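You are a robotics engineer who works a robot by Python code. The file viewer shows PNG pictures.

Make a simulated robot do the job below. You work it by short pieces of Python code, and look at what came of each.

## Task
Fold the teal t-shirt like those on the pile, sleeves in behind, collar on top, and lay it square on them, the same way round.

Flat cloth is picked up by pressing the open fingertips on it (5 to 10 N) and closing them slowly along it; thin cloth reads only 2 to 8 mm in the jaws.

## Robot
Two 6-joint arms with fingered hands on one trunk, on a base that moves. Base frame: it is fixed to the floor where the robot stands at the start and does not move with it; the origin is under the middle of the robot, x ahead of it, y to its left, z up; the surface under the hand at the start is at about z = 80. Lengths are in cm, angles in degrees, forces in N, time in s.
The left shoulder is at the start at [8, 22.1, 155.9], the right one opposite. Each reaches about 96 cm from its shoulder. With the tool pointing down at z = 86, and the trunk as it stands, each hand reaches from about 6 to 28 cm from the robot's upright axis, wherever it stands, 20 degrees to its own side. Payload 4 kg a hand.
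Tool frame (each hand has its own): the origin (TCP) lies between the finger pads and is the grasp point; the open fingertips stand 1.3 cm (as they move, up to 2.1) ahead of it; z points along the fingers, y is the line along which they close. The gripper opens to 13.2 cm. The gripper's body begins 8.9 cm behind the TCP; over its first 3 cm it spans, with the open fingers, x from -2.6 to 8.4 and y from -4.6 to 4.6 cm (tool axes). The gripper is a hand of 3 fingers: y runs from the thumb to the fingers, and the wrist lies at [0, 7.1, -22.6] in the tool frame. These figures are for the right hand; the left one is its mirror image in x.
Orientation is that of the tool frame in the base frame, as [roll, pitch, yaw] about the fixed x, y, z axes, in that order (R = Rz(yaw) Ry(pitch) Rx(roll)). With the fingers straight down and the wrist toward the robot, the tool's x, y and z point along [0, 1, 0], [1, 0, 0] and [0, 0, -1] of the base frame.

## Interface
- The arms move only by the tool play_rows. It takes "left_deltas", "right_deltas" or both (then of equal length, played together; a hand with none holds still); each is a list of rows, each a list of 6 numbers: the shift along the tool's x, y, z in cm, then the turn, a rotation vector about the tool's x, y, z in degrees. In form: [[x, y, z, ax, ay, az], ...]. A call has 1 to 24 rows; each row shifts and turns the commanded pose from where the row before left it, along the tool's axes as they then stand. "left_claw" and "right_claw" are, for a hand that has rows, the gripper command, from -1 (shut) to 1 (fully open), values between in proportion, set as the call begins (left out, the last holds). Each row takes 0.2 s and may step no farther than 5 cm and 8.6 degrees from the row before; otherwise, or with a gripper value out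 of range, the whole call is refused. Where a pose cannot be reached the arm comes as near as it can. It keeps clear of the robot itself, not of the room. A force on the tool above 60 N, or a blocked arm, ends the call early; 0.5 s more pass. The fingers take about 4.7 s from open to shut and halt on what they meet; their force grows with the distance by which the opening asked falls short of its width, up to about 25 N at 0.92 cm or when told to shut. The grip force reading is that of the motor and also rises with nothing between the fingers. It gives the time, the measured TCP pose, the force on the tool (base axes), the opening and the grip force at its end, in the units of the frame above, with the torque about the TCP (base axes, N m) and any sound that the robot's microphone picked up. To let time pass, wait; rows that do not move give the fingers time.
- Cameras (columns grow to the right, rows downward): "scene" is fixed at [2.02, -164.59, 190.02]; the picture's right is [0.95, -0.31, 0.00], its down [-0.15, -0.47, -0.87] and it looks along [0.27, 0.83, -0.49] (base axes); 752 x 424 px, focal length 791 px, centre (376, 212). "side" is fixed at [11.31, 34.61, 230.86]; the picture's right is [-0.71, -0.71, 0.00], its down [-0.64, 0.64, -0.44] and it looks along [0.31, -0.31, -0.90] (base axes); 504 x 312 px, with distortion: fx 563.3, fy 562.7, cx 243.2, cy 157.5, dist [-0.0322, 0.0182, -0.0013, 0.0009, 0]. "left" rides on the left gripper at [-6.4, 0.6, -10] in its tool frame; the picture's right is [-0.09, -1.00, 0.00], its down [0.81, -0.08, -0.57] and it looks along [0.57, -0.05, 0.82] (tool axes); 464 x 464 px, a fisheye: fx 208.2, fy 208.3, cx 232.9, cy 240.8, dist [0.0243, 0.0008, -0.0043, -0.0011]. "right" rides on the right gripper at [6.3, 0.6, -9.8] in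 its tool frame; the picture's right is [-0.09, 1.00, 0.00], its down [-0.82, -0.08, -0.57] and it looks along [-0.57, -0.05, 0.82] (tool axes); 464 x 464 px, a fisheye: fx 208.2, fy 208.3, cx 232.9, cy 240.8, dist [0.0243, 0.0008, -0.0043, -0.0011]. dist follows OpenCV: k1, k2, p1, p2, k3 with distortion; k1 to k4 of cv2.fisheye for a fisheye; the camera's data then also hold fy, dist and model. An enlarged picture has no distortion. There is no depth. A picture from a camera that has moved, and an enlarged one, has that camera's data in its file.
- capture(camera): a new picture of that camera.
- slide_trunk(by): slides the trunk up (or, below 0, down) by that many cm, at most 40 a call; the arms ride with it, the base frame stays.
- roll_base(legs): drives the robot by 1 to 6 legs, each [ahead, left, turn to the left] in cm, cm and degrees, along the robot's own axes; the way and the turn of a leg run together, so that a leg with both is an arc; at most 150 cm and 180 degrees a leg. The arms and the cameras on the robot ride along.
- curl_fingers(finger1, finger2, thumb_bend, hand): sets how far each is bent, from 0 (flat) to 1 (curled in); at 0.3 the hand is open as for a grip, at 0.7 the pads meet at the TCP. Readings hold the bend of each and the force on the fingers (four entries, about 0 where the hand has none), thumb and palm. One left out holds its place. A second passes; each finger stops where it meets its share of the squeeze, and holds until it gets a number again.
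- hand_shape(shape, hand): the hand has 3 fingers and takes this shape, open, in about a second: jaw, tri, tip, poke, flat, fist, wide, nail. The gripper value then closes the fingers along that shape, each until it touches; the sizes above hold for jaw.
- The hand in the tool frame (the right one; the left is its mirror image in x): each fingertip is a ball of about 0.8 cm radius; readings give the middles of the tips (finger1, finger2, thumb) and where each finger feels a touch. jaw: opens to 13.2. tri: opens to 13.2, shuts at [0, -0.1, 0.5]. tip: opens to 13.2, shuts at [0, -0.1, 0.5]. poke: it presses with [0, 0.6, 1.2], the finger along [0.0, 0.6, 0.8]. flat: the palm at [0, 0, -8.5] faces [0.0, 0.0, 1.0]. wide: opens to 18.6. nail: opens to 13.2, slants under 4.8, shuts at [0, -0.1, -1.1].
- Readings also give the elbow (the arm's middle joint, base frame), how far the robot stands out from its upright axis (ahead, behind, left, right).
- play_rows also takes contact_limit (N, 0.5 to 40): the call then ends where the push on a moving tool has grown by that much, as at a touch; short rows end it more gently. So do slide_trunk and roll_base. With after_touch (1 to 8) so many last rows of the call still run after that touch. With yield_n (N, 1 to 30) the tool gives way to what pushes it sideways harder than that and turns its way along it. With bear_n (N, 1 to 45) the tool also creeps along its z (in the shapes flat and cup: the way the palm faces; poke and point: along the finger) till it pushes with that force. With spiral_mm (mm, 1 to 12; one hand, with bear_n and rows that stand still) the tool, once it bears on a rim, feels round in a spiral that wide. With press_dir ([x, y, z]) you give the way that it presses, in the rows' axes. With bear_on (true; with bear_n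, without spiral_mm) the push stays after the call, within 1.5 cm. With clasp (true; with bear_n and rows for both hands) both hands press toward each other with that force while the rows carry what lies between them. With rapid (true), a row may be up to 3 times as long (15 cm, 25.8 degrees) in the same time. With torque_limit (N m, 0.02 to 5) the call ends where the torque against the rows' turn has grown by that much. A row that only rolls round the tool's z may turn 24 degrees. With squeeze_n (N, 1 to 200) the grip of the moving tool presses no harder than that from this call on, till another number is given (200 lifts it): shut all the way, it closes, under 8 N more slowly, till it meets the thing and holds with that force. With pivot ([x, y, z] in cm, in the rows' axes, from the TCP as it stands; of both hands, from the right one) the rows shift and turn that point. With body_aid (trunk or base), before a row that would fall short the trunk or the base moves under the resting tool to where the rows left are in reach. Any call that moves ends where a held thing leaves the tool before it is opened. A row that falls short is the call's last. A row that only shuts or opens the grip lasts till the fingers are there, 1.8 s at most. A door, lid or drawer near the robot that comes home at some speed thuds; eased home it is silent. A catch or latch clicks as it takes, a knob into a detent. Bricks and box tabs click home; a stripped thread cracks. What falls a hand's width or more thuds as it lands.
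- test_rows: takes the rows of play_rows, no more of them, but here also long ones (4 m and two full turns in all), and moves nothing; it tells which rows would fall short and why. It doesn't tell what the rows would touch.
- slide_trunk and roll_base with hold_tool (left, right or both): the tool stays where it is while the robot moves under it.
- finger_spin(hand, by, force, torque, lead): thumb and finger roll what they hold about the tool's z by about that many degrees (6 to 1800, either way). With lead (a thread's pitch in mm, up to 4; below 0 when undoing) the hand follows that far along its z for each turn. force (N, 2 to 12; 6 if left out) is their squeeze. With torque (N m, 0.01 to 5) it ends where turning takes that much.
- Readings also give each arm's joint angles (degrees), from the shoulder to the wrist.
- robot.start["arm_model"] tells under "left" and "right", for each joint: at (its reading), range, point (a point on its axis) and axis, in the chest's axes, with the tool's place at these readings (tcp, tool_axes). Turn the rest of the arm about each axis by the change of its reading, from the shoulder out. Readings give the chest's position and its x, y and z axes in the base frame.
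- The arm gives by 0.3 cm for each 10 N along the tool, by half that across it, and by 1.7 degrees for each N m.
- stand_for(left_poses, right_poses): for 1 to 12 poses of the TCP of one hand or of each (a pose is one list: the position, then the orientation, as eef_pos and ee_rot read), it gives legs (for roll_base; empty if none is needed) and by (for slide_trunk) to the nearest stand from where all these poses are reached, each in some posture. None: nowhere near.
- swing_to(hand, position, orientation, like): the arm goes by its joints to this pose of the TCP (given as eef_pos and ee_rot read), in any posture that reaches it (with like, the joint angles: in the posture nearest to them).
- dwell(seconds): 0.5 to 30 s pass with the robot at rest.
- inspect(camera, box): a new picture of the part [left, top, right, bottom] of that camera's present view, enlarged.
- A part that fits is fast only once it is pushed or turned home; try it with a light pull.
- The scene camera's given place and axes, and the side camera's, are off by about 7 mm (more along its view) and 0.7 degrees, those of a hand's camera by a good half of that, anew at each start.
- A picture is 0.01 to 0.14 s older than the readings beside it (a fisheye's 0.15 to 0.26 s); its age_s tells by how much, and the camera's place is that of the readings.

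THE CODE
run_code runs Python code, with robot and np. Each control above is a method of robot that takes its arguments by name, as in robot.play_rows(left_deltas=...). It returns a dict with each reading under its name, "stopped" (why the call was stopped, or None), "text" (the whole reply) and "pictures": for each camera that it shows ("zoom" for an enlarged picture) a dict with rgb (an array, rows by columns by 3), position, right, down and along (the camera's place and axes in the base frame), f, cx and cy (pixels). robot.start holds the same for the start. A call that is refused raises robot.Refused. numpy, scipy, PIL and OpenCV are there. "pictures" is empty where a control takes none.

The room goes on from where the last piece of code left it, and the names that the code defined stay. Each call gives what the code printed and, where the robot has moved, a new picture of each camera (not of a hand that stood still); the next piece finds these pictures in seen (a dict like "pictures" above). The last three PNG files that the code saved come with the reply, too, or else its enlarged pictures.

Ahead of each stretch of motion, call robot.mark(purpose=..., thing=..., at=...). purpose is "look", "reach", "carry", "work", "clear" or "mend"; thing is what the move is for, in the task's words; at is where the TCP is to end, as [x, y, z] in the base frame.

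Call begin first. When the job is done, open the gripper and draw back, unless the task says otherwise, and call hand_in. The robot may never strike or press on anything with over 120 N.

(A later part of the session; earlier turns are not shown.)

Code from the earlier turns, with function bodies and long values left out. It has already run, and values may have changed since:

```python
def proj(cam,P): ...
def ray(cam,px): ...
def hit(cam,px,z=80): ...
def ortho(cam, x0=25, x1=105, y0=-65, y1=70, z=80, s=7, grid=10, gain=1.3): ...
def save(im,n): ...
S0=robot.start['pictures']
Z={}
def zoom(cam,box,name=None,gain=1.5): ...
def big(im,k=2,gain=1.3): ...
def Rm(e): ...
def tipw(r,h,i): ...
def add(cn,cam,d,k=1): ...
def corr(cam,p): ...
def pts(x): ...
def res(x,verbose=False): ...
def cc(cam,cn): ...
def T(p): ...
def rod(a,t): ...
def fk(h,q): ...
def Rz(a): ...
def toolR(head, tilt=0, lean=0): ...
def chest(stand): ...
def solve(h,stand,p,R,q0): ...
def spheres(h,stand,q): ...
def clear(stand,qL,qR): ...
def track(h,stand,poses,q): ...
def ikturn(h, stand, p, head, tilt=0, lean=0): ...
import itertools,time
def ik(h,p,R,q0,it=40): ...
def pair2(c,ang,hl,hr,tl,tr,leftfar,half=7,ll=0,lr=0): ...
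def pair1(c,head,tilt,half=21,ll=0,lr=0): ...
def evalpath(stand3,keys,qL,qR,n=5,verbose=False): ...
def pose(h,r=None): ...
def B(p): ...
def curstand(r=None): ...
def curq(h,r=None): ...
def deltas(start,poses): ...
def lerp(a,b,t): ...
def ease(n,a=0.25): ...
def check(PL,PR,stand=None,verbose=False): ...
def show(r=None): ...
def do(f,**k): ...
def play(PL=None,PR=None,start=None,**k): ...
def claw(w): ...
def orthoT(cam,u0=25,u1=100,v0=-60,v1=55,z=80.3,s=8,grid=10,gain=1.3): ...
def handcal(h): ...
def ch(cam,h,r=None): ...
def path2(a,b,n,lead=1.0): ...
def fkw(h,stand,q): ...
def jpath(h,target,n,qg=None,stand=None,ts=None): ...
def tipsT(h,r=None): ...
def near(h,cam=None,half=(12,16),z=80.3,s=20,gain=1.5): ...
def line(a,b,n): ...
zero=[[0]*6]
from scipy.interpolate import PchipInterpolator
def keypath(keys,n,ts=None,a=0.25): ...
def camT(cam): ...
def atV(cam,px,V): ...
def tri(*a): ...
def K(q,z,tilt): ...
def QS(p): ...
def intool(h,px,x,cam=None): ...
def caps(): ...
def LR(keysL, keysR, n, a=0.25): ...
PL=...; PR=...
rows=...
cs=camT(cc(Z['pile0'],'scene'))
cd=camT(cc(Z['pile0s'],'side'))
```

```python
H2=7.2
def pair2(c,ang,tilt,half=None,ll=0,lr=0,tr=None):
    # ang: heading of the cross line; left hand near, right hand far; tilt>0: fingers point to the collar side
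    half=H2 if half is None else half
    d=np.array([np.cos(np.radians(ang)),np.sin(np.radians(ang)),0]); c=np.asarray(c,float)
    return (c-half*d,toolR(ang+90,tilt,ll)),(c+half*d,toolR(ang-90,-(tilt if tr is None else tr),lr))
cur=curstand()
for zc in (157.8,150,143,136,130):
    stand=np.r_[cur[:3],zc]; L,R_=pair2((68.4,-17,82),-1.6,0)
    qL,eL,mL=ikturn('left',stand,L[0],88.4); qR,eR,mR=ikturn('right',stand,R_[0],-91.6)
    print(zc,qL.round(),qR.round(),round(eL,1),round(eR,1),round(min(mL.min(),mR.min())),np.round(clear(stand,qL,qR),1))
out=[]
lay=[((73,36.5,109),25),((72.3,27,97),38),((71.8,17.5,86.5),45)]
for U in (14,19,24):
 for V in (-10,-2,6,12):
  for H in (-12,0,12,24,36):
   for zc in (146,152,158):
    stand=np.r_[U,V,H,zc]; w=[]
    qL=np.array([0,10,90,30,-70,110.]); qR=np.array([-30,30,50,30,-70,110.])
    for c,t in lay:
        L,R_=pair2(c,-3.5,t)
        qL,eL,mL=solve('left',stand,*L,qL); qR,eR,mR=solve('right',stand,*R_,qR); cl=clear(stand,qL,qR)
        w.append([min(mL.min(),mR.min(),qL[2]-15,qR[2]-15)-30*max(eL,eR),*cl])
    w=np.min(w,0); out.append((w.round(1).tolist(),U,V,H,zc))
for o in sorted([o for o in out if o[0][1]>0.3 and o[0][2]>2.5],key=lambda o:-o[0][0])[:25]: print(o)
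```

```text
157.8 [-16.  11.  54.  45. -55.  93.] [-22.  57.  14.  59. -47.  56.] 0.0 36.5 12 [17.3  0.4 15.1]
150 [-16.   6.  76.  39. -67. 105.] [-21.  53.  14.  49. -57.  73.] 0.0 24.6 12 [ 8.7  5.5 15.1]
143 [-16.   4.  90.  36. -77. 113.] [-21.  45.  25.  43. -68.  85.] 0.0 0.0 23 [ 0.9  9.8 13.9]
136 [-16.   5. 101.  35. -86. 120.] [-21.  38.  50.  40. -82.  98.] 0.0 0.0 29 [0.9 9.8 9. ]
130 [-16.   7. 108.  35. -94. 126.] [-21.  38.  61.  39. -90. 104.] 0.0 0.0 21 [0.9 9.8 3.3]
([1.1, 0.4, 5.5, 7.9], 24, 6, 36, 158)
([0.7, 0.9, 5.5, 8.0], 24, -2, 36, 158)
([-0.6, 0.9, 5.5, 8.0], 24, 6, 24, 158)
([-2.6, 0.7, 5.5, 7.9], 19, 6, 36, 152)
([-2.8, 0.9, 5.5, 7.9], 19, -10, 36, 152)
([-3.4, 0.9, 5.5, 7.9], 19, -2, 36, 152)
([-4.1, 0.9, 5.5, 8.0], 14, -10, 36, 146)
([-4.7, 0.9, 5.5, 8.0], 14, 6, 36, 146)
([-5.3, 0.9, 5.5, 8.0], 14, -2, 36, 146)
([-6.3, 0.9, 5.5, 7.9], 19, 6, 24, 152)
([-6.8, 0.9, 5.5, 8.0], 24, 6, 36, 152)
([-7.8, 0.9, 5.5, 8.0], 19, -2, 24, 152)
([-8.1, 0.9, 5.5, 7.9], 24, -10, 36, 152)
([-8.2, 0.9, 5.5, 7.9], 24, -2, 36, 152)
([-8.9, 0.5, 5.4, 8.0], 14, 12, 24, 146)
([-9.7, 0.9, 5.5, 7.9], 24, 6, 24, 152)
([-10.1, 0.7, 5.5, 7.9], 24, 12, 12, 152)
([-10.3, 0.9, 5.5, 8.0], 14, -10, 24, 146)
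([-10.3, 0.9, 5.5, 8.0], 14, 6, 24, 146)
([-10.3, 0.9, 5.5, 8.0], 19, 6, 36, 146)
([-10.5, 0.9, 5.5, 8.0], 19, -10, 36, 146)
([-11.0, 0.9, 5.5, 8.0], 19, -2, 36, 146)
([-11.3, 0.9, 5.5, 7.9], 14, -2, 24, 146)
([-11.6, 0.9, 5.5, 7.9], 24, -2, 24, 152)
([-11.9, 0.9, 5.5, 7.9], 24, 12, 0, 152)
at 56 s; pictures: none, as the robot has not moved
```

```python
def pairG(c,ang,hl,hr,lf,tl,tr,half=None,ll=0,lr=0):
    half=H2 if half is None else half
    d=np.array([np.cos(np.radians(ang)),np.sin(np.radians(ang)),0])*(1 if lf else -1); c=np.asarray(c,float)
    return (c+half*d,toolR(ang+hl,tl*np.sign(hl),ll)),(c-half*d,toolR(ang+hr,tr*np.sign(hr),lr))
def seed(h,hh):
    s=np.sign(hh)*(1 if h=='left' else -1)
    return np.array([0 if h=='left' else -20,15,80,30*s,-75,100.*s])
t0=time.time(); out=[]
for hl,hr,lf in [(90,-90,False),(-90,-90,False),(90,-90,True),(90,90,True)]:
 for U in (14,20,25):
  for V in (-20,-8,4,13):
   for H in ((0,20,40,60) if not lf else (-25,-12,0,15)):
    for zc in (148,158):
     for t1 in (10,40):
      lay=[((73,36.5,108.5),t1),((71.8,17.5,86.5),40)]
      stand=np.r_[U,V,H,zc]; w=[]; qL=seed('left',hl); qR=seed('right',hr); qs=[]
      for c,t in lay:
        L,R_=pairG(c,-3.5,hl,hr,lf,t,t)
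        qL,eL,mL=solve('left',stand,*L,qL); qR,eR,mR=solve('right',stand,*R_,qR)
        m=min(mL.min(),mR.min(),qL[2]-15,qR[2]-15)-30*max(eL,eR)
        if m<-3: w=None; break
        w.append([m,*clear(stand,qL,qR)]); qs+=[qL.round().tolist(),qR.round().tolist()]
      if w: out.append((np.min(w,0).round(1).tolist(),hl,hr,lf,U,V,H,zc,t1,qs))
print(time.time()-t0)
for key in [(90,-90,False),(-90,-90,False),(90,-90,True),(90,90,True)]:
    for o in sorted([o for o in out if o[1:4]==key],key=lambda o:-min(o[0][0],15+5*(o[0][1]-0.5),5*o[0][2]))[:6]: print(o)
```

```text
7.893178701400757
([9.6, 0.9, 5.7, 9.7], 90, -90, False, 14, -20, 40, 148, 40, [[-16.0, 49.0, 54.0, 0.0, -103.0, 63.0], [-7.0, 52.0, 32.0, 81.0, -39.0, 94.0], [-33.0, 40.0, 33.0, 0.0, -73.0, 80.0], [6.0, 35.0, 25.0, 100.0, -53.0, 60.0]])
([8.4, 0.9, 5.7, 9.7], 90, -90, False, 25, -20, 60, 148, 40, [[-32.0, 45.0, 61.0, 0.0, -106.0, 58.0], [7.0, 21.0, 86.0, 53.0, -43.0, 129.0], [-49.0, 30.0, 50.0, 0.0, -81.0, 75.0], [24.0, 1.0, 76.0, 88.0, -50.0, 81.0]])
([8.0, 0.9, 5.7, 9.7], 90, -90, False, 20, -8, 60, 148, 40, [[-43.0, 45.0, 61.0, 0.0, -106.0, 70.0], [22.0, 14.0, 97.0, 62.0, -57.0, 123.0], [-61.0, 43.0, 28.0, 0.0, -71.0, 87.0], [45.0, -1.0, 78.0, 84.0, -70.0, 80.0]])
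([7.9, 0.9, 5.7, 9.7], 90, -90, False, 25, -8, 40, 158, 40, [[-24.0, 20.0, 86.0, 0.0, -107.0, 70.0], [-7.0, 18.0, 75.0, 72.0, -41.0, 105.0], [-46.0, 21.0, 47.0, 0.0, -68.0, 93.0], [12.0, 11.0, 44.0, 100.0, -59.0, 55.0]])
([7.0, 0.9, 5.7, 9.7], 90, -90, False, 25, 4, 40, 158, 40, [[-38.0, 17.0, 91.0, 0.0, -108.0, 84.0], [5.0, 5.0, 92.0, 72.0, -53.0, 106.0], [-60.0, 29.0, 35.0, 0.0, -63.0, 106.0], [31.0, 4.0, 54.0, 88.0, -74.0, 59.0]])
([5.4, 0.9, 5.7, 9.7], 90, -90, False, 14, -8, 40, 148, 40, [[-27.0, 41.0, 68.0, 0.0, -110.0, 73.0], [1.0, 32.0, 69.0, 68.0, -52.0, 113.0], [-45.0, 39.0, 35.0, 0.0, -74.0, 91.0], [19.0, 19.0, 53.0, 88.0, -63.0, 74.0]])
([26.3, -1.0, 5.4, 9.7], -90, -90, False, 25, -20, 40, 148, 10, [[-13.0, 30.0, 87.0, -42.0, -87.0, -129.0], [-19.0, 53.0, 45.0, 26.0, -54.0, 146.0], [-45.0, 19.0, 53.0, -80.0, -88.0, -71.0], [-2.0, 12.0, 61.0, 92.0, -44.0, 77.0]])
([26.8, -1.0, 5.7, 9.7], -90, -90, False, 25, -20, 40, 148, 40, [[-22.0, 20.0, 88.0, -73.0, -74.0, -112.0], [-15.0, 34.0, 65.0, 59.0, -37.0, 121.0], [-45.0, 19.0, 53.0, -80.0, -88.0, -71.0], [-2.0, 12.0, 61.0, 92.0, -44.0, 77.0]])
([6.8, -1.5, 5.4, 9.7], -90, -90, False, 20, -20, 40, 148, 10, [[-16.0, 37.0, 75.0, -43.0, -85.0, -124.0], [-15.0, 64.0, 22.0, 33.0, -46.0, 134.0], [-44.0, 32.0, 31.0, -81.0, -86.0, -63.0], [2.0, 20.0, 50.0, 94.0, -48.0, 73.0]])
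([15.4, -1.5, 5.7, 9.7], -90, -90, False, 20, -20, 40, 148, 40, [[-24.0, 28.0, 76.0, -75.0, -74.0, -108.0], [-11.0, 41.0, 54.0, 67.0, -38.0, 111.0], [-44.0, 32.0, 31.0, -81.0, -86.0, -63.0], [2.0, 20.0, 50.0, 94.0, -48.0, 73.0]])
([4.0, -1.5, 5.7, 9.7], -90, -90, False, 25, -8, 0, 148, 40, [[5.0, -7.0, 122.0, -77.0, -86.0, -116.0], [-45.0, 51.0, 35.0, 79.0, -42.0, 95.0], [-28.0, -3.0, 80.0, -74.0, -111.0, -72.0], [-31.0, 36.0, 23.0, 100.0, -55.0, 59.0]])
([0.1, -0.0, 5.7, 9.7], -90, -90, False, 25, -20, 20, 148, 40, [[-1.0, 8.0, 105.0, -71.0, -74.0, -117.0], [-34.0, 61.0, 16.0, 93.0, -32.0, 80.0], [-28.0, 4.0, 72.0, -79.0, -92.0, -76.0], [-23.0, 32.0, 31.0, 104.0, -44.0, 61.0]])
([1.0, -3.7, 5.6, 9.7], 90, -90, True, 25, -8, 15, 158, 40, [[-3.0, 26.0, 77.0, 0.0, -103.0, 74.0], [-44.0, 22.0, 69.0, 68.0, -29.0, 110.0], [-23.0, 38.0, 16.0, 0.0, -55.0, 95.0], [-30.0, 9.0, 47.0, 113.0, -45.0, 51.0]])
([3.5, -3.8, 5.6, 9.7], 90, -90, True, 25, 13, -12, 158, 40, [[4.0, 9.0, 102.0, -0.0, -111.0, 95.0], [-49.0, 11.0, 83.0, 73.0, -52.0, 105.0], [-19.0, 23.0, 44.0, 0.0, -67.0, 118.0], [-25.0, 10.0, 45.0, 91.0, -71.0, 57.0]])
([6.0, -4.0, 5.6, 9.7], 90, -90, True, 25, 4, 0, 158, 40, [[1.0, 15.0, 94.0, -0.0, -109.0, 85.0], [-48.0, 14.0, 79.0, 70.0, -41.0, 108.0], [-22.0, 25.0, 41.0, 0.0, -66.0, 108.0], [-28.0, 7.0, 50.0, 99.0, -58.0, 57.0]])
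([2.4, -4.3, 5.6, 9.7], 90, -90, True, 25, 13, -25, 158, 40, [[21.0, 2.0, 110.0, -0.0, -113.0, 91.0], [-58.0, 19.0, 73.0, 76.0, -54.0, 100.0], [-5.0, 12.0, 61.0, 0.0, -73.0, 117.0], [-37.0, 26.0, 18.0, 94.0, -72.0, 46.0]])
([3.8, -4.9, 5.6, 9.7], 90, -90, True, 25, 4, -12, 158, 40, [[16.0, 8.0, 103.0, -0.0, -111.0, 82.0], [-57.0, 21.0, 69.0, 74.0, -43.0, 102.0], [-9.0, 14.0, 57.0, 0.0, -72.0, 108.0], [-38.0, 17.0, 34.0, 101.0, -61.0, 51.0]])
([2.1, -5.1, 5.6, 9.7], 90, -90, True, 25, -8, 0, 158, 40, [[15.0, 17.0, 90.0, -0.0, -108.0, 71.0], [-56.0, 32.0, 52.0, 80.0, -30.0, 96.0], [-8.0, 18.0, 52.0, 0.0, -70.0, 94.0], [-43.0, 27.0, 17.0, 120.0, -52.0, 38.0]])
([2.2, -6.2, 5.6, 18.8], 90, 90, True, 25, 4, -25, 158, 40, [[34.0, 3.0, 109.0, -0.0, -112.0, 77.0], [-73.0, 45.0, 44.0, 0.0, -90.0, -38.0], [6.0, 5.0, 69.0, -0.0, -75.0, 105.0], [-59.0, 28.0, 36.0, 0.0, -64.0, -52.0]])
([3.4, -6.4, 5.6, 18.8], 90, 90, True, 25, -8, 0, 158, 40, [[15.0, 17.0, 90.0, -0.0, -108.0, 71.0], [-61.0, 58.0, 19.0, 0.0, -77.0, -26.0], [-8.0, 18.0, 52.0, 0.0, -70.0, 94.0], [-51.0, 28.0, 36.0, 0.0, -64.0, -35.0]])
([3.8, -6.4, 5.6, 18.8], 90, 90, True, 25, 4, -12, 158, 40, [[16.0, 8.0, 103.0, -0.0, -111.0, 82.0], [-64.0, 37.0, 59.0, 0.0, -96.0, -35.0], [-9.0, 14.0, 57.0, 0.0, -72.0, 108.0], [-50.0, 17.0, 53.0, 0.0, -70.0, -48.0]])
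([6.4, -6.7, 5.6, 18.8], 90, 90, True, 20, 4, -12, 158, 40, [[16.0, 16.0, 93.0, -0.0, -109.0, 83.0], [-60.0, 45.0, 45.0, 0.0, -90.0, -38.0], [-7.0, 25.0, 41.0, 0.0, -66.0, 106.0], [-46.0, 27.0, 38.0, 0.0, -65.0, -52.0]])
([1.0, -6.8, 5.6, 18.8], 90, 90, True, 25, -8, 15, 158, 40, [[-3.0, 26.0, 77.0, 0.0, -103.0, 74.0], [-49.0, 40.0, 54.0, 0.0, -94.0, -23.0], [-23.0, 38.0, 16.0, 0.0, -55.0, 95.0], [-40.0, 15.0, 57.0, 0.0, -72.0, -32.0]])
([5.7, -7.0, 5.6, 18.8], 90, 90, True, 25, 4, 0, 158, 40, [[1.0, 15.0, 94.0, -0.0, -109.0, 85.0], [-55.0, 30.0, 71.0, 0.0, -101.0, -32.0], [-22.0, 25.0, 41.0, 0.0, -66.0, 108.0], [-41.0, 9.0, 65.0, 0.0, -74.0, -46.0]])
at 56 s; pictures: none, as the robot has not moved
```

```python
def keys2(keys,n=None,ts=None,a=0.25):
    # key: U,V,z,ang,tiltL,tiltR
    Kk=np.array(keys,float); w=np.array([1,1,1,.3,.3,.3]); s=np.r_[0,np.cumsum(np.linalg.norm(np.diff(Kk,axis=0)*w,axis=1))]; s/=s[-1]
    V=PchipInterpolator(s,Kk)(ease(n,a) if ts is None else ts)
    P=[pairG(v[:3],v[3],90,-90,False,v[4],v[5]) for v in V]
    return [p[0] for p in P],[p[1] for p in P]
def run(stand,PL,PR,qL,qR,verbose=False):
    w=[]
    for a,b in zip(PL,PR):
        qL,eL,mL=solve('left',stand,*a,qL); qR,eR,mR=solve('right',stand,*b,qR)
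        m=min(mL.min(),mR.min(),qL[2]-15,qR[2]-15,-qL[4]-15,-qR[4]-15)-30*max(eL,eR); w.append([m,*clear(stand,qL,qR)])
        if verbose: print(((a[0]+b[0])/2).round(),qL.round(),qR.round(),np.round(w[-1],1))
        if m<-8 and not verbose: break
    return np.min(w,0),qL,qR
kk=[[68.4,-17,82,-1.6,0,0],[68.4,-17,95,-1.6,0,0],[68.6,-15,106,-1.6,10,5],[70.5,8,109,-2.5,30,15],[73,38,109,-3.5,45,25],[72.4,27.5,96.5,-3.5,45,30],[71.7,16.7,85.7,-3.5,45,35]]
PL=[];PR=[]
for v in kk:
    a,b=pairG(v[:3],v[3],90,-90,False,v[4],v[5]); PL.append(a); PR.append(b)
out=[]
for U in (16,20,24):
 for V in (-18,-12,-6,0):
  for H in (25,35,45):
   for zc in (146,150,154,157.8):
    w,_,_=run(np.r_[U,V,H,zc],PL,PR,seed('left',90),seed('right',-90)); out.append((w.round(1).tolist(),U,V,H,zc))
out=sorted(out,key=lambda o:-o[0][0])
for o in out[:12]: print(o)
o=out[0]; run(np.array(o[1:],float),PL,PR,seed('left',90),seed('right',-90),True)
```

```text
([3.9, -0.9, 5.5, 10.6], 24, -12, 35, 157.8)
([3.9, -2.1, 5.5, 10.6], 24, -6, 25, 157.8)
([0.5, -1.6, 5.6, 10.6], 20, -12, 35, 154)
([0.3, -2.7, 5.5, 10.6], 20, -6, 25, 154)
([0.1, -3.3, 5.5, 10.6], 24, -12, 45, 154)
([-0.0, -4.4, 5.5, 10.6], 24, -6, 35, 154)
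([-0.6, -5.4, 5.5, 10.6], 24, 0, 25, 154)
([-1.4, -0.3, 5.5, 10.6], 24, -18, 45, 154)
([-1.7, -2.0, 5.5, 10.6], 16, -12, 35, 150)
([-2.0, -1.6, 5.5, 10.6], 24, -12, 35, 154)
([-2.0, -2.9, 5.5, 10.6], 24, -6, 25, 154)
([-2.7, -3.4, 5.5, 10.6], 20, -12, 45, 150)
[ 68. -17.  82.] [-60.  31.  22.  52. -49.  80.] [ 33.  -3.  72.  42. -72.  79.] [ 6.9  0.9  9.8 15.1]
[ 68. -17.  95.] [-60.  16.  71.  38. -73. 107.] [ 33.  -9. 101.  40. -89.  94.] [25.8  0.9  9.8 27.8]
[ 69. -15. 106.] [-62.  18.  88.  27. -92. 120.] [  33.   -7.  116.   46. -101.  107.] [14.2 -0.9  9.6 30.2]
[ 70.   8. 109.] [ -44.   14.   98.   11. -111.  101.] [  4.   4. 106.  44. -77. 127.] [ 3.9  1.2  7.9 30.7]
[ 73.  38. 109.] [ -15.   20.   86.   -5. -104.   66.] [-18.  36.  54.  50. -42. 123.] [10.2  1.5  5.5 34. ]
[72. 28. 96.] [-27.  15.  73.  -5. -87.  79.] [-10.  22.  53.  76. -40.  91.] [24.8  1.2  6.2 23. ]
[72. 17. 86.] [-40.  20.  46.  -5. -66.  94.] [  1.  21.  30. 102. -52.  53.] [14.6  1.   6.9 10.6]
at 56 s; pictures: none, as the robot has not moved
```

```python
SN=['ua']*6+['el']*2+['fa']*5+['wr']+['nk']*4+['palm','cam']+['f']*6
def closest(stand,qL,qR):
    a=spheres('left',stand,qL); b=spheres('right',stand,qR)
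    d=np.linalg.norm(a[:,None,:3]-b[None,:,:3],axis=2)-a[:,None,3]-b[None,:,3]
    o=np.dstack(np.unravel_index(np.argsort(d.ravel()),d.shape))[0]; res=[];seen_=set()
    for i,j in o:
        k=(SN[i],SN[j])
        if k not in seen_: seen_.add(k); res.append((k,round(float(d[i,j]),1)))
        if len(res)==3: break
    return res
def build(kk,n=3):
    PL=[];PR=[]; kk=np.array(kk,float)
    for i in range(len(kk)-1):
        for t in np.linspace(0,1,n,endpoint=False):
            v=kk[i]*(1-t)+kk[i+1]*t; a,b=pairG(v[:3],v[3],90,-90,False,v[4],v[5]); PL.append(a); PR.append(b)
    v=kk[-1]; a,b=pairG(v[:3],v[3],90,-90,False,v[4],v[5]); return PL+[a],PR+[b]
kk=[[68.4,-17,82,-1.6,0,0],[68.4,-17,95,-1.6,6,6],[68.6,-15,106,-1.6,24,20],[70.5,8,109,-2.5,45,30],[73,38,109,-3.5,50,30],[72.4,27.5,96.5,-3.5,48,32],[71.7,16.7,85.7,-3.5,45,35]]
PL,PR=build(kk,1)
out=[]
for U in (20,22,24,26):
 for V in (-18,-15,-12,-9):
  for H in (30,35,40,45):
   for zc in (152,155,157.8):
    w,_,_=run(np.r_[U,V,H,zc],PL,PR,seed('left',90),seed('right',-90)); out.append((w.round(1).tolist(),U,V,H,zc))
out=sorted(out,key=lambda o:-o[0][0])
for o in out[:10]: print(o)
stand=np.array(out[0][1:],float); qL,qR=seed('left',90),seed('right',-90)
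PL,PR=build(kk,2)
for a,b in zip(PL,PR):
    qL,eL,mL=solve('left',stand,*a,qL); qR,eR,mR=solve('right',stand,*b,qR); print(((a[0]+b[0])/2).round(),qL.round(),qR.round(),closest(stand,qL,qR))
```

```text
([6.1, -0.2, 5.6, 10.6], 26, -18, 45, 157.8)
([6.1, -1.9, 5.6, 10.6], 26, -15, 45, 157.8)
([5.1, -1.4, 5.6, 10.6], 24, -12, 35, 157.8)
([5.0, 0.8, 5.6, 10.6], 26, -18, 40, 157.8)
([5.0, -2.4, 5.6, 10.6], 26, -12, 40, 157.8)
([4.9, -0.9, 5.6, 10.6], 26, -15, 40, 157.8)
([4.7, -0.6, 5.6, 10.6], 22, -18, 45, 155)
([4.3, -1.9, 5.6, 10.6], 24, -9, 30, 157.8)
([4.2, -3.0, 5.6, 10.6], 26, -9, 35, 157.8)
([4.0, -1.5, 5.6, 10.6], 26, -12, 35, 157.8)
[ 68. -17.  82.] [-61.  27.  30.  48. -57.  77.] [ 37.  -9.  78.  43. -68.  83.] [(('cam', 'palm'), 0.9), (('cam', 'nk'), 1.5), (('cam', 'f'), 4.0)]
[ 68. -17.  88.] [-62.  18.  58.  38. -69.  94.] [ 40. -13.  93.  44. -78.  88.] [(('cam', 'palm'), 0.9), (('cam', 'nk'), 1.5), (('cam', 'f'), 4.0)]
[ 68. -17.  95.] [-64.  16.  73.  33. -79. 104.] [ 42. -15. 105.  46. -87.  93.] [(('cam', 'palm'), 0.9), (('cam', 'nk'), 1.5), (('nk', 'fa'), 2.8)]
[ 68. -16. 100.] [-67.  17.  81.  24. -89. 112.] [ 45. -15. 112.  53. -93.  96.] [(('cam', 'palm'), 0.9), (('nk', 'fa'), 1.1), (('cam', 'nk'), 1.5)]
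[ 69. -15. 106.] [-69.  19.  87.  15. -99. 116.] [ 48. -15. 118.  61. -98. 101.] [(('nk', 'fa'), -0.2), (('palm', 'fa'), 0.9), (('cam', 'palm'), 0.9)]
[ 70.  -4. 108.] [ -61.   17.   91.    6. -107.  106.] [ 29. -12. 116.  61. -80. 111.] [(('cam', 'palm'), 1.0), (('cam', 'nk'), 1.6), (('nk', 'fa'), 3.0)]
[ 70.   8. 109.] [ -52.   15.   93.   -5. -109.   93.] [ 13.  -4. 109.  59. -65. 118.] [(('cam', 'palm'), 1.2), (('cam', 'nk'), 1.8), (('wr', 'fa'), 3.5)]
[ 72.  23. 109.] [ -35.   17.   89.   -7. -105.   75.] [ -2.  11.  90.  51. -50. 125.] [(('cam', 'palm'), 1.4), (('cam', 'nk'), 2.0), (('wr', 'wr'), 3.1)]
[ 73.  38. 109.] [-20.  26.  75.  -9. -97.  60.] [-11.  33.  57.  54. -36. 121.] [(('cam', 'palm'), 1.5), (('cam', 'nk'), 2.2), (('wr', 'wr'), 2.6)]
[ 73.  33. 103.] [-25.  22.  71.  -8. -90.  66.] [ -8.  25.  59.  65. -35. 108.] [(('cam', 'palm'), 1.4), (('cam', 'nk'), 2.0), (('wr', 'wr'), 3.0)]
[72. 28. 96.] [-30.  20.  64.  -8. -82.  73.] [ -5.  20.  56.  79. -35.  91.] [(('cam', 'palm'), 1.3), (('cam', 'nk'), 1.9), (('wr', 'wr'), 3.4)]
[72. 22. 91.] [-36.  21.  55.  -6. -74.  79.] [ -0.  16.  50.  92. -39.  73.] [(('cam', 'palm'), 1.1), (('cam', 'nk'), 1.7), (('cam', 'f'), 3.7)]
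[72. 17. 86.] [-41.  25.  38.  -5. -63.  85.] [  5.  16.  38. 104. -46.  55.] [(('cam', 'palm'), 1.0), (('cam', 'nk'), 1.6), (('cam', 'f'), 3.8)]
at 56 s; pictures: none, as the robot has not moved
```

```python
L,R_=pairG((68.4,-17,98),-1.6,90,-90,False,0,0)
PL=jpath('left',L,20,seed('left',90)); PR=jpath('right',R_,20,seed('right',-90))
print(check(PL,PR)); 
qL,qR=curq('left'),curq('right'); stand=curstand()
for a,b in list(zip(PL,PR))[1::2]:
    qL,_,_=solve('left',stand,*a,qL); qR,_,_=solve('right',stand,*b,qR); print(a[0].round(),b[0].round(),qL.round(),qR.round(),closest(stand,qL,qR)[:2])
DL=np.array(deltas(pose('left'),PL)); DR=np.array(deltas(pose('right'),PR))
print([np.linalg.norm(D[:,s],axis=1).max() for D in(DL,DR) for s in(slice(0,3),slice(3,6))])
print(robot.test_rows(left_deltas=DL.tolist(),right_deltas=DR.tolist())['text'])
goal=np.array([25.5,-16.5,40.]); 
def leg(stand,goal):
    th=goal[2]-stand[2]; d=Rz(-stand[2]-th/2)@np.r_[goal[:2]-stand[:2],0]/np.sinc(np.radians(th/2)/np.pi); return [float(d[0]),float(d[1]),float(th)]
def along(stand,lg,t):
    th=lg[2]*t; d=Rz(stand[2]+th/2)@np.r_[lg[0]*t,lg[1]*t,0]*np.sinc(np.radians(th/2)/np.pi); return np.r_[stand[:2]+d[:2],stand[2]+th,stand[3]]
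lg=leg(stand,goal); print(lg)
for t in np.linspace(0,1,6):
    s=along(stand,lg,t); qL,eL,mL=solve('left',s,*L,qL); qR,eR,mR=solve('right',s,*R_,qR); print(s.round(1),qL.round(),qR.round(),round(max(eL,eR),1),closest(s,qL,qR))
kk=[[68.4,-17,82,-1.6,0,0],[68.5,-14.5,92,-1.6,8,6],[69,-8,103,-1.8,28,18],[70,3,108.5,-2.3,46,28],[71.5,20,109.3,-3,52,30],[73,38,109,-3.5,50,30],[72.4,27.5,96.5,-3.5,48,32],[71.7,16.7,85.7,-3.5,45,35]]
run(np.r_[goal,157.8],*build(kk,2),seed('left',90),seed('right',-90),True)
```

```text
margin 30 self 0.8 wall 9.8 table 20.1 err 0.0
[58.  4. 90.] [ 57. -37.  89.] [  1. -21.  99.   1. -73.  10.] [ -7. -10.  89.   2. -73.   2.] [(('cam', 'cam'), 23.0), (('cam', 'palm'), 27.2)]
[60.  3. 90.] [ 60. -37.  89.] [ -1. -19.  98.   4. -73.  19.] [ -8.  -6.  84.   5. -73.   9.] [(('cam', 'cam'), 21.2), (('cam', 'palm'), 25.2)]
[62.  2. 91.] [ 63. -35.  88.] [ -3. -16.  97.   8. -74.  32.] [-10.   1.  77.  10. -73.  21.] [(('cam', 'cam'), 18.6), (('cam', 'nk'), 21.9)]
[63. -0. 92.] [ 67. -34.  89.] [ -5. -12.  96.  13. -75.  46.] [-12.   8.  69.  16. -73.  32.] [(('cam', 'cam'), 16.2), (('cam', 'nk'), 18.1)]
[64. -3. 92.] [ 70. -31.  89.] [ -7.  -9.  95.  18. -75.  60.] [-14.  15.  61.  21. -73.  44.] [(('cam', 'cam'), 13.9), (('cam', 'nk'), 14.0)]
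[64. -6. 93.] [ 72. -28.  90.] [ -9.  -5.  94.  23. -76.  74.] [-16.  23.  54.  26. -72.  56.] [(('cam', 'nk'), 9.6), (('cam', 'palm'), 10.2)]
[63. -9. 95.] [ 74. -25.  92.] [-12.  -2.  93.  27. -77.  88.] [-18.  30.  46.  32. -72.  67.] [(('cam', 'nk'), 5.1), (('cam', 'palm'), 5.7)]
[ 62. -13.  96.] [ 75. -21.  95.] [-14.   1.  92.  32. -78. 102.] [-20.  36.  39.  37. -72.  78.] [(('cam', 'nk'), 1.7), (('cam', 'palm'), 1.9)]
[ 62. -16.  97.] [ 75. -18.  97.] [-15.   3.  92.  35. -78. 110.] [-21.  41.  34.  40. -72.  85.] [(('cam', 'palm'), 0.8), (('cam', 'nk'), 1.1)]
[ 61. -17.  98.] [ 76. -17.  98.] [-16.   4.  92.  36. -78. 114.] [-21.  43.  32.  42. -72.  88.] [(('cam', 'palm'), 0.9), (('cam', 'nk'), 1.5)]
[np.float64(2.1199077786545337), np.float64(7.0024326765774765), np.float64(2.3984941650960923), np.float64(6.530287516641208)]
every row is in reach
left fingertips at the last pose, as now bent (base frame): [[64.2, -1.2, 97.5], [61.9, -1.6, 97.5], [63.9, -5.8, 97.6]]
right fingertips at the last pose, as now bent (base frame): [[79.1, -2.9, 97.4], [76.8, -3.3, 97.4], [77.1, 1.3, 97.5]]
[11.302670915455987, -8.991396715814993, 52.1]
[ 12.8 -10.7 -12.1 157.8] [-16.   4.  92.  36. -78. 114.] [-21.  43.  32.  42. -72.  88.] 0.0 [(('cam', 'palm'), 0.9), (('cam', 'nk'), 1.5), (('cam', 'f'), 4.0)]
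[ 14.8 -12.8  -1.7 157.8] [-25.   7.  89.  37. -79. 113.] [-13.  27.  59.  40. -79.  98.] 0.0 [(('cam', 'palm'), 0.9), (('cam', 'nk'), 1.5), (('cam', 'f'), 4.0)]
[ 17.2 -14.4   8.7 157.8] [-33.   9.  86.  37. -79. 111.] [ -4.  16.  76.  39. -83. 103.] 0.0 [(('cam', 'palm'), 0.9), (('cam', 'nk'), 1.5), (('cam', 'f'), 4.0)]
[ 19.8 -15.6  19.2 157.8] [-42.  11.  84.  38. -80. 109.] [  6.   6.  90.  39. -85. 105.] 0.0 [(('cam', 'palm'), 0.9), (('cam', 'nk'), 1.5), (('nk', 'fa'), 3.9)]
[ 22.6 -16.3  29.6 157.8] [-51.  12.  82.  38. -81. 108.] [ 18.  -4. 100.  39. -87. 105.] 0.0 [(('cam', 'palm'), 0.9), (('cam', 'nk'), 1.5), (('nk', 'fa'), 3.6)]
[ 25.5 -16.5  40.  157.8] [-59.  13.  80.  38. -82. 106.] [ 32. -13. 109.  39. -89. 101.] 0.0 [(('cam', 'palm'), 0.9), (('cam', 'nk'), 1.5), (('nk', 'fa'), 3.0)]
[ 68. -17.  82.] [-59.  25.  34.  48. -56.  80.] [ 32.  -7.  76.  43. -68.  83.] [18.6  0.9  9.8 15.1]
[ 68. -16.  87.] [-59.  18.  56.  38. -66.  95.] [ 32. -10.  87.  44. -74.  88.] [40.4  0.9  9.8 19.7]
[ 68. -14.  92.] [-60.  15.  69.  32. -75. 103.] [ 32. -11.  97.  46. -80.  93.] [35.3  0.9  9.8 24.2]
[ 69. -11.  98.] [-61.  14.  80.  21. -87. 109.] [ 30. -12. 104.  51. -82.  99.] [28.1  0.9  9.5 28.1]
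[ 69.  -8. 103.] [-62.  15.  87.  12. -98. 112.] [ 28. -11. 111.  56. -84. 106.] [16.8  1.   9.3 29.4]
[ 70.  -2. 106.] [ -59.   15.   90.    3. -104.  108.] [ 21.  -9. 111.  58. -78. 111.] [10.4  1.2  8.9 29.8]
[ 70.   3. 108.] [ -57.   15.   93.   -6. -109.  102.] [ 15.  -6. 110.  60. -72. 115.] [ 5.9  1.4  8.4 30.2]
[ 71.  12. 109.] [ -47.   13.   94.   -9. -108.   92.] [  5.   1. 103.  56. -62. 120.] [ 6.5  1.5  7.7 30.4]
[ 72.  20. 109.] [ -38.   14.   93.  -12. -106.   82.] [ -4.  10.  93.  53. -54. 124.] [ 8.7  1.7  7.  31.2]
[ 72.  29. 109.] [ -27.   17.   89.  -11. -103.   71.] [-10.  21.  77.  52. -45. 124.] [11.8  1.6  6.3 33. ]
[ 73.  38. 109.] [-17.  22.  81.  -9. -99.  62.] [-15.  35.  53.  56. -36. 118.] [15.5  1.5  5.6 34.5]
[ 73.  33. 103.] [-22.  18.  77.  -8. -92.  68.] [-12.  28.  55.  67. -35. 105.] [19.9  1.4  5.9 28.9]
[72. 28. 96.] [-28.  17.  69.  -8. -84.  75.] [ -9.  23.  52.  81. -36.  88.] [20.7  1.3  6.2 22.4]
[72. 22. 91.] [-33.  17.  60.  -6. -76.  81.] [ -4.  19.  46.  93. -40.  71.] [24.7  1.1  6.6 16.5]
[72. 17. 86.] [-39.  21.  45.  -5. -65.  88.] [  1.  20.  32. 105. -48.  53.] [17.2  1.   6.9 10.6]
at 56 s; pictures: scene, side
```

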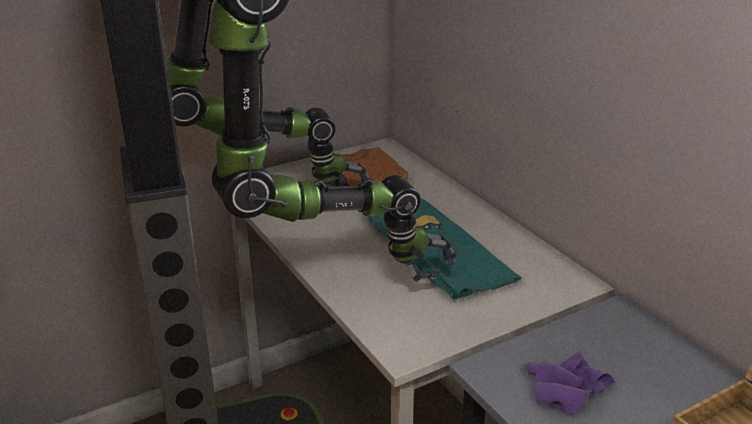

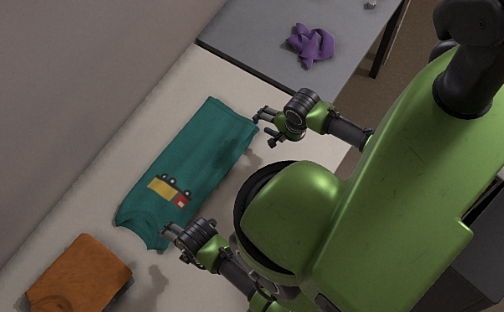

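```python
L=(np.array([57.5,-15.5,95.]),toolR(88.4)); R_=(np.array([75.2,-18,97.3]),toolR(-91.6))
PL=jpath('left',L,18,seed('left',90)); PR=jpath('right',R_,18,seed('right',-90))
print(check(PL,PR))
qL,qR=seed('left',90),seed('right',-90)
for t in np.linspace(0,1,4):
    s=along(curstand(),lg,t); qL,eL,mL=solve('left',s,*L,qL); qR,eR,mR=solve('right',s,*R_,qR); print(qL.round(),qR.round(),round(max(eL,eR),1),closest(s,qL,qR)[:1])
robot.mark(purpose='reach',thing='teal t-shirt, both edges at half its length',at=B([61.2,-16.8,82.2]))
r=play(PL,PR,left_claw=claw(5.0),right_claw=claw(5.0)); show()
if r['stopped'] is None:
    r=do(robot.roll_base,legs=[leg(curstand(),goal)],hold_tool='both'); show(); print(r['text'][:300])
```

```text
margin 31 self 4.6 wall 10.2 table 20.1 err 0.0
[-16.  -2.  93.  37. -75. 112.] [-21.  42.  33.  42. -72.  88.] 0.0 [(('cam', 'palm'), 4.8)]
[-31.   2.  89.  37. -76. 110.] [ -6.  19.  71.  39. -82. 100.] 0.0 [(('cam', 'palm'), 4.8)]
[-45.   5.  86.  38. -77. 107.] [ 11.   2.  93.  39. -85. 104.] 0.0 [(('cam', 'palm'), 4.8)]
[-59.   7.  83.  39. -79. 104.] [ 34. -13. 108.  39. -89.  99.] 0.0 [(('cam', 'palm'), 4.8)]
t 60.0 stopped None stand [ 12.8 -10.7 -12.1 157.8]
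left [ 57.57 -15.53  94.94] z [ 0.  0. -1.] yhead 88.6 F [-0.1 -0.3  0. ] w 5.04 gf 0.2 q [-17.  -2.  94.  36. -74. 113.] 
   tips [[-1.17, 3.35, 0.46], [1.23, 3.28, 0.52], [-0.01, -3.39, 0.43]] [0.1, 0.1, 0.1, 0.1, 0.1, 0.0]
right [ 75.3  -17.91  97.15] z [-0.01 -0.   -1.  ] yhead -91.7 F [ 0.5 -0.5 -0.4] w 4.96 gf 0.2 q [-21.  40.  36.  41. -73.  89.] 
   tips [[1.19, 3.29, 0.55], [-1.15, 3.28, 0.48], [0.01, -3.47, 0.41]] [0.0, 0.0, 0.0, 0.0, 0.1, 0.0]
t 68.1 stopped None stand [ 25.5 -16.4  39.8 157.8]
left [ 57.54 -15.67  94.92] z [ 0. -0. -1.] yhead 88.2 F [0.7 0.3 0.5] w 5.04 gf 0.1 q [-59.   7.  84.  39. -79. 104.] 
   tips [[-1.17, 3.35, 0.46], [1.23, 3.28, 0.52], [-0.01, -3.39, 0.43]] [0.1, 0.0, 0.1, 0.1, 0.0, 0.0]
right [ 75.14 -18.17  97.15] z [-0.01  0.   -1.  ] yhead -91.9 F [0.2 0.7 0.3] w 4.96 gf 0.2 q [ 34. -14. 109.  40. -89.  99.] 
   tips [[1.19, 3.29, 0.55], [-1.15, 3.28, 0.48], [0.01, -3.47, 0.41]] [0.1, 0.0, 0.0, 0.0, 0.0, 0.0]
time_s: 68.1
left_eef_pos: [59.55, -3.26, 94.92]
left_ee_rot: [-179.9, 0.2, -169.7]
left_ft_force: [0.6, 0.4, 0.5]
left_moment: [-0.04, 0.1, -0.01]
left_gripper_width: 5.04
left_gripper_force: 0.1
left_shape: jaw
left_bend: [0.55, 0.55, 0.55]
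left_finger forces: [0.1, 0.0, 0.1, 0.1, 0.0, 0.0]
left_f
at 68 s; pictures: scene, right, left, side
```

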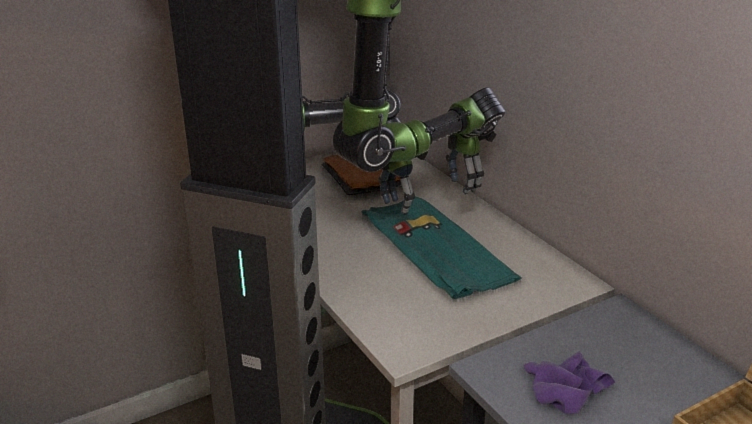

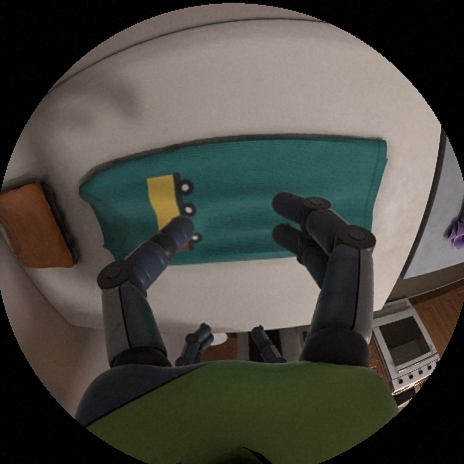

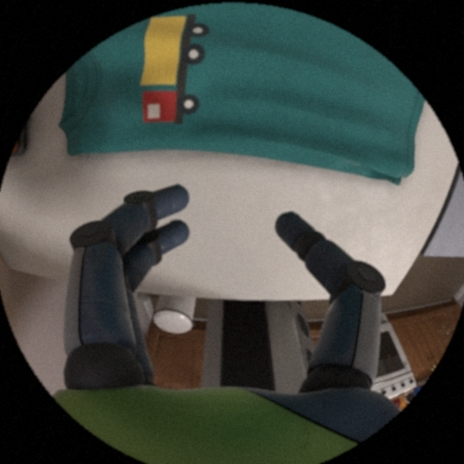

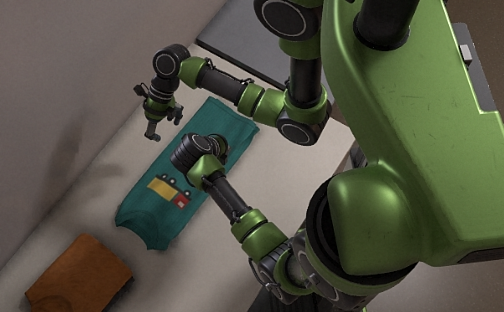

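```python
save(orthoT(ch(seen['left'],'left'),50,92,-50,20,81.0,13,5,1.7),'za.png')
save(orthoT(ch(seen['right'],'right'),50,92,-50,42,81.0,10,5,1.7),'zb.png')
Z['c']=zoom('scene',[350,185,540,310],'zc.png',1.9)
```

```text
at 68 s; pictures: za.png, zb.png, zc.png
```

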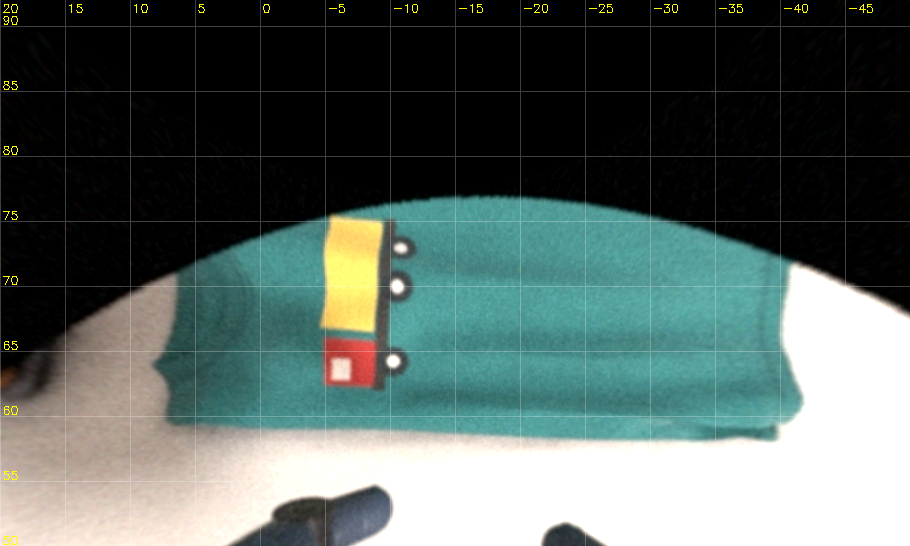

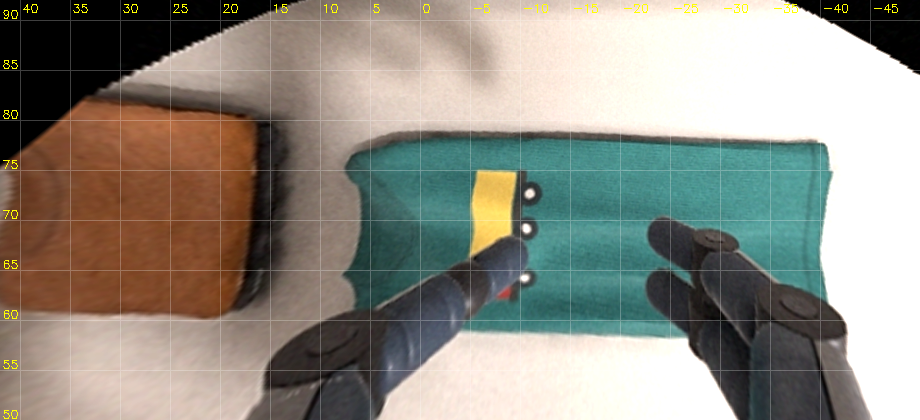

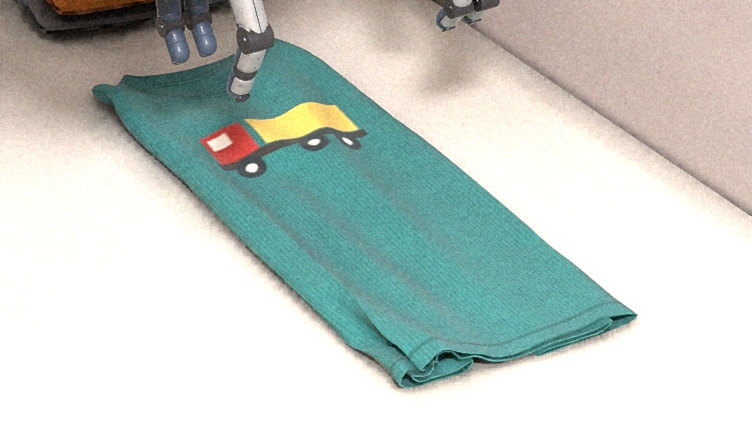

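```python
L,R_=pairG((68.35,-17.0,82.7),-1.6,90,-90,False,0,0)
def down(a,b,n):
    out=[]
    for t in ease(n):
        u=min(1,t*1.3); u=1-(1-u)**1.5; p,R=lerp(a,b,u); p=p.copy(); p[2]=a[0][2]+(b[0][2]-a[0][2])*t; out.append((p,R))
    return out
PL=down(pose('left'),L,11); PR=down(pose('right'),R_,11); print(check(PL,PR))
t=robot.test_rows(left_deltas=deltas(pose('left'),PL),right_deltas=deltas(pose('right'),PR))['text']; print(t)
if t.startswith('every'):
    r=play(PL,PR); show()
    r=do(robot.play_rows,left_deltas=zero*7,right_deltas=zero*7,bear_n=9); show()
```

```text
margin 27 self 0.9 wall 9.9 table 15.8 err 0.0
every row is in reach
left fingertips at the last pose, as now bent (base frame): [[63.8, -0.1, 82.3], [61.4, -0.5, 82.3], [63.8, -6.9, 82.4]]
right fingertips at the last pose, as now bent (base frame): [[79.1, -3.9, 82.2], [76.8, -4.4, 82.2], [76.7, 2.4, 82.3]]
t 71.5 stopped None stand [ 25.5 -16.4  39.8 157.8]
left [ 61.08 -16.76  82.82] z [ 0. -0. -1.] yhead 88.3 F [0.2 0.1 0.5] w 5.04 gf 0.0 q [-59.  22.  41.  46. -58.  84.] 
   tips [[-1.17, 3.35, 0.46], [1.23, 3.28, 0.52], [-0.01, -3.39, 0.43]] [0.0, 0.1, 0.0, 0.0, 0.1, 0.0]
right [ 75.43 -17.12  82.73] z [-0. -0. -1.] yhead -91.4 F [ 0.6 -0.4  0.6] w 4.96 gf 0.0 q [ 32.  -8.  79.  42. -69.  84.] 
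   tips [[1.19, 3.29, 0.55], [-1.15, 3.28, 0.48], [0.01, -3.47, 0.41]] [0.0, 0.0, 0.0, 0.1, 0.0, 0.0]
t 73.5 stopped None stand [ 25.5 -16.4  39.8 157.8]
left [ 61.19 -16.81  81.76] z [ 0.  0. -1.] yhead 88.3 F [-1.4 -0.2  9.7] w 4.9 gf 0.0 q [-59.  25.  34.  48. -55.  80.] 
   tips [[-1.17, 3.35, 0.46], [1.23, 3.28, 0.52], [0.07, -3.47, 0.46]] [0.0, 0.1, 0.1, 0.0, 0.0, 0.0]
right [ 75.42 -17.1   81.72] z [ 0. -0. -1.] yhead -91.4 F [-0.1 -0.3  8.2] w 5.07 gf 0.1 q [ 32.  -7.  76.  43. -68.  83.] 
   tips [[1.19, 3.29, 0.55], [-1.15, 3.28, 0.48], [0.01, -3.47, 0.41]] [0.0, 0.1, 0.0, 0.1, 0.0, 0.1]
at 73 s; pictures: scene, right, left, side
```

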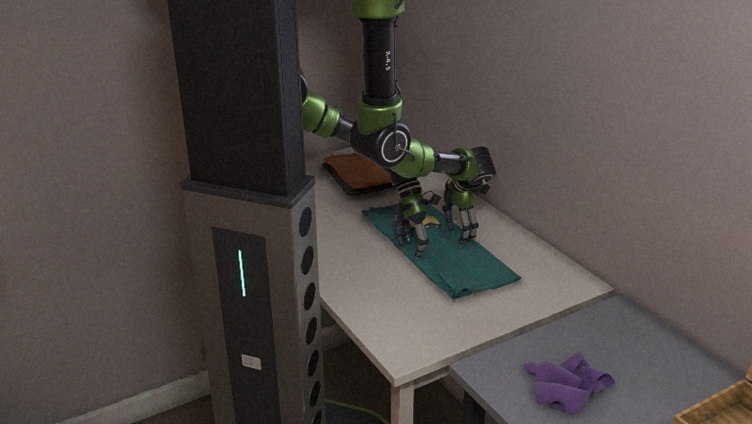

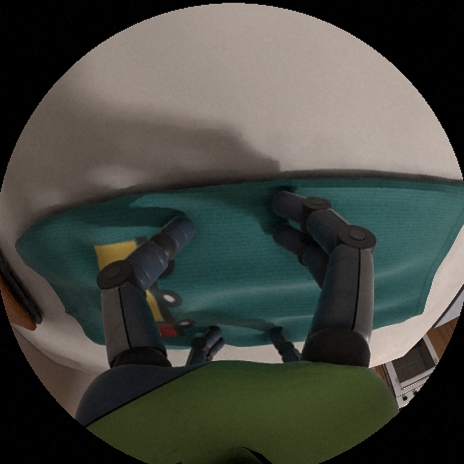

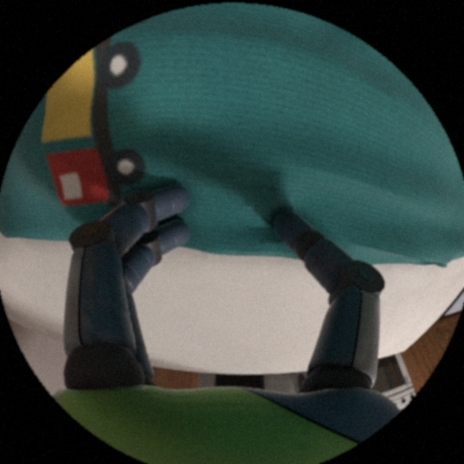

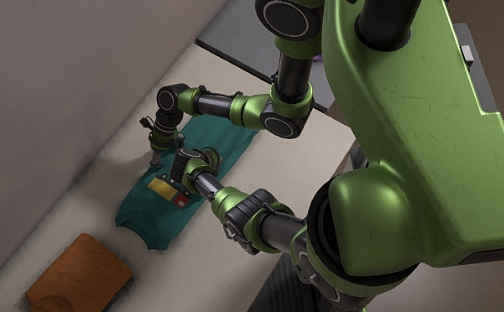

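```python
r=do(robot.play_rows,left_deltas=zero*11,right_deltas=zero*11,left_claw=-1,right_claw=-1,bear_n=9); show()
Z['a']=zoom('right',[130,120,340,320],'za.png',2.4); Z['b']=zoom('left',[130,120,340,320],'zb.png',2.2); Z['c']=zoom('scene',[370,195,520,295],'zc.png',2.0)
```

```text
t 78.6 stopped None stand [ 25.5 -16.4  39.8 157.8]
left [ 61.22 -16.82  81.76] z [ 0.01 -0.   -1.  ] yhead 88.3 F [0.8 0.2 8.9] w 0.34 gf 24.7 q [-59.  25.  34.  48. -55.  80.] 
   tips [[-1.21, 1.11, 0.52], [1.21, 1.17, 0.6], [0.04, -0.98, 0.52]] [0.0, 0.1, 0.0, 0.0, 0.0, 0.1]
right [ 75.51 -17.14  81.75] z [ 0. -0. -1.] yhead -91.4 F [ 0.7 -1.1  8. ] w 0.31 gf 25.0 q [ 32.  -7.  76.  43. -68.  83.] 
   tips [[1.2, 0.35, 0.59], [-1.19, 0.77, 0.47], [0.02, -1.39, 0.42]] [0.0, 0.0, 0.1, 0.0, 0.1, 0.0]
at 80 s; pictures: scene, right, left, side, za.png, zb.png, zc.png
```

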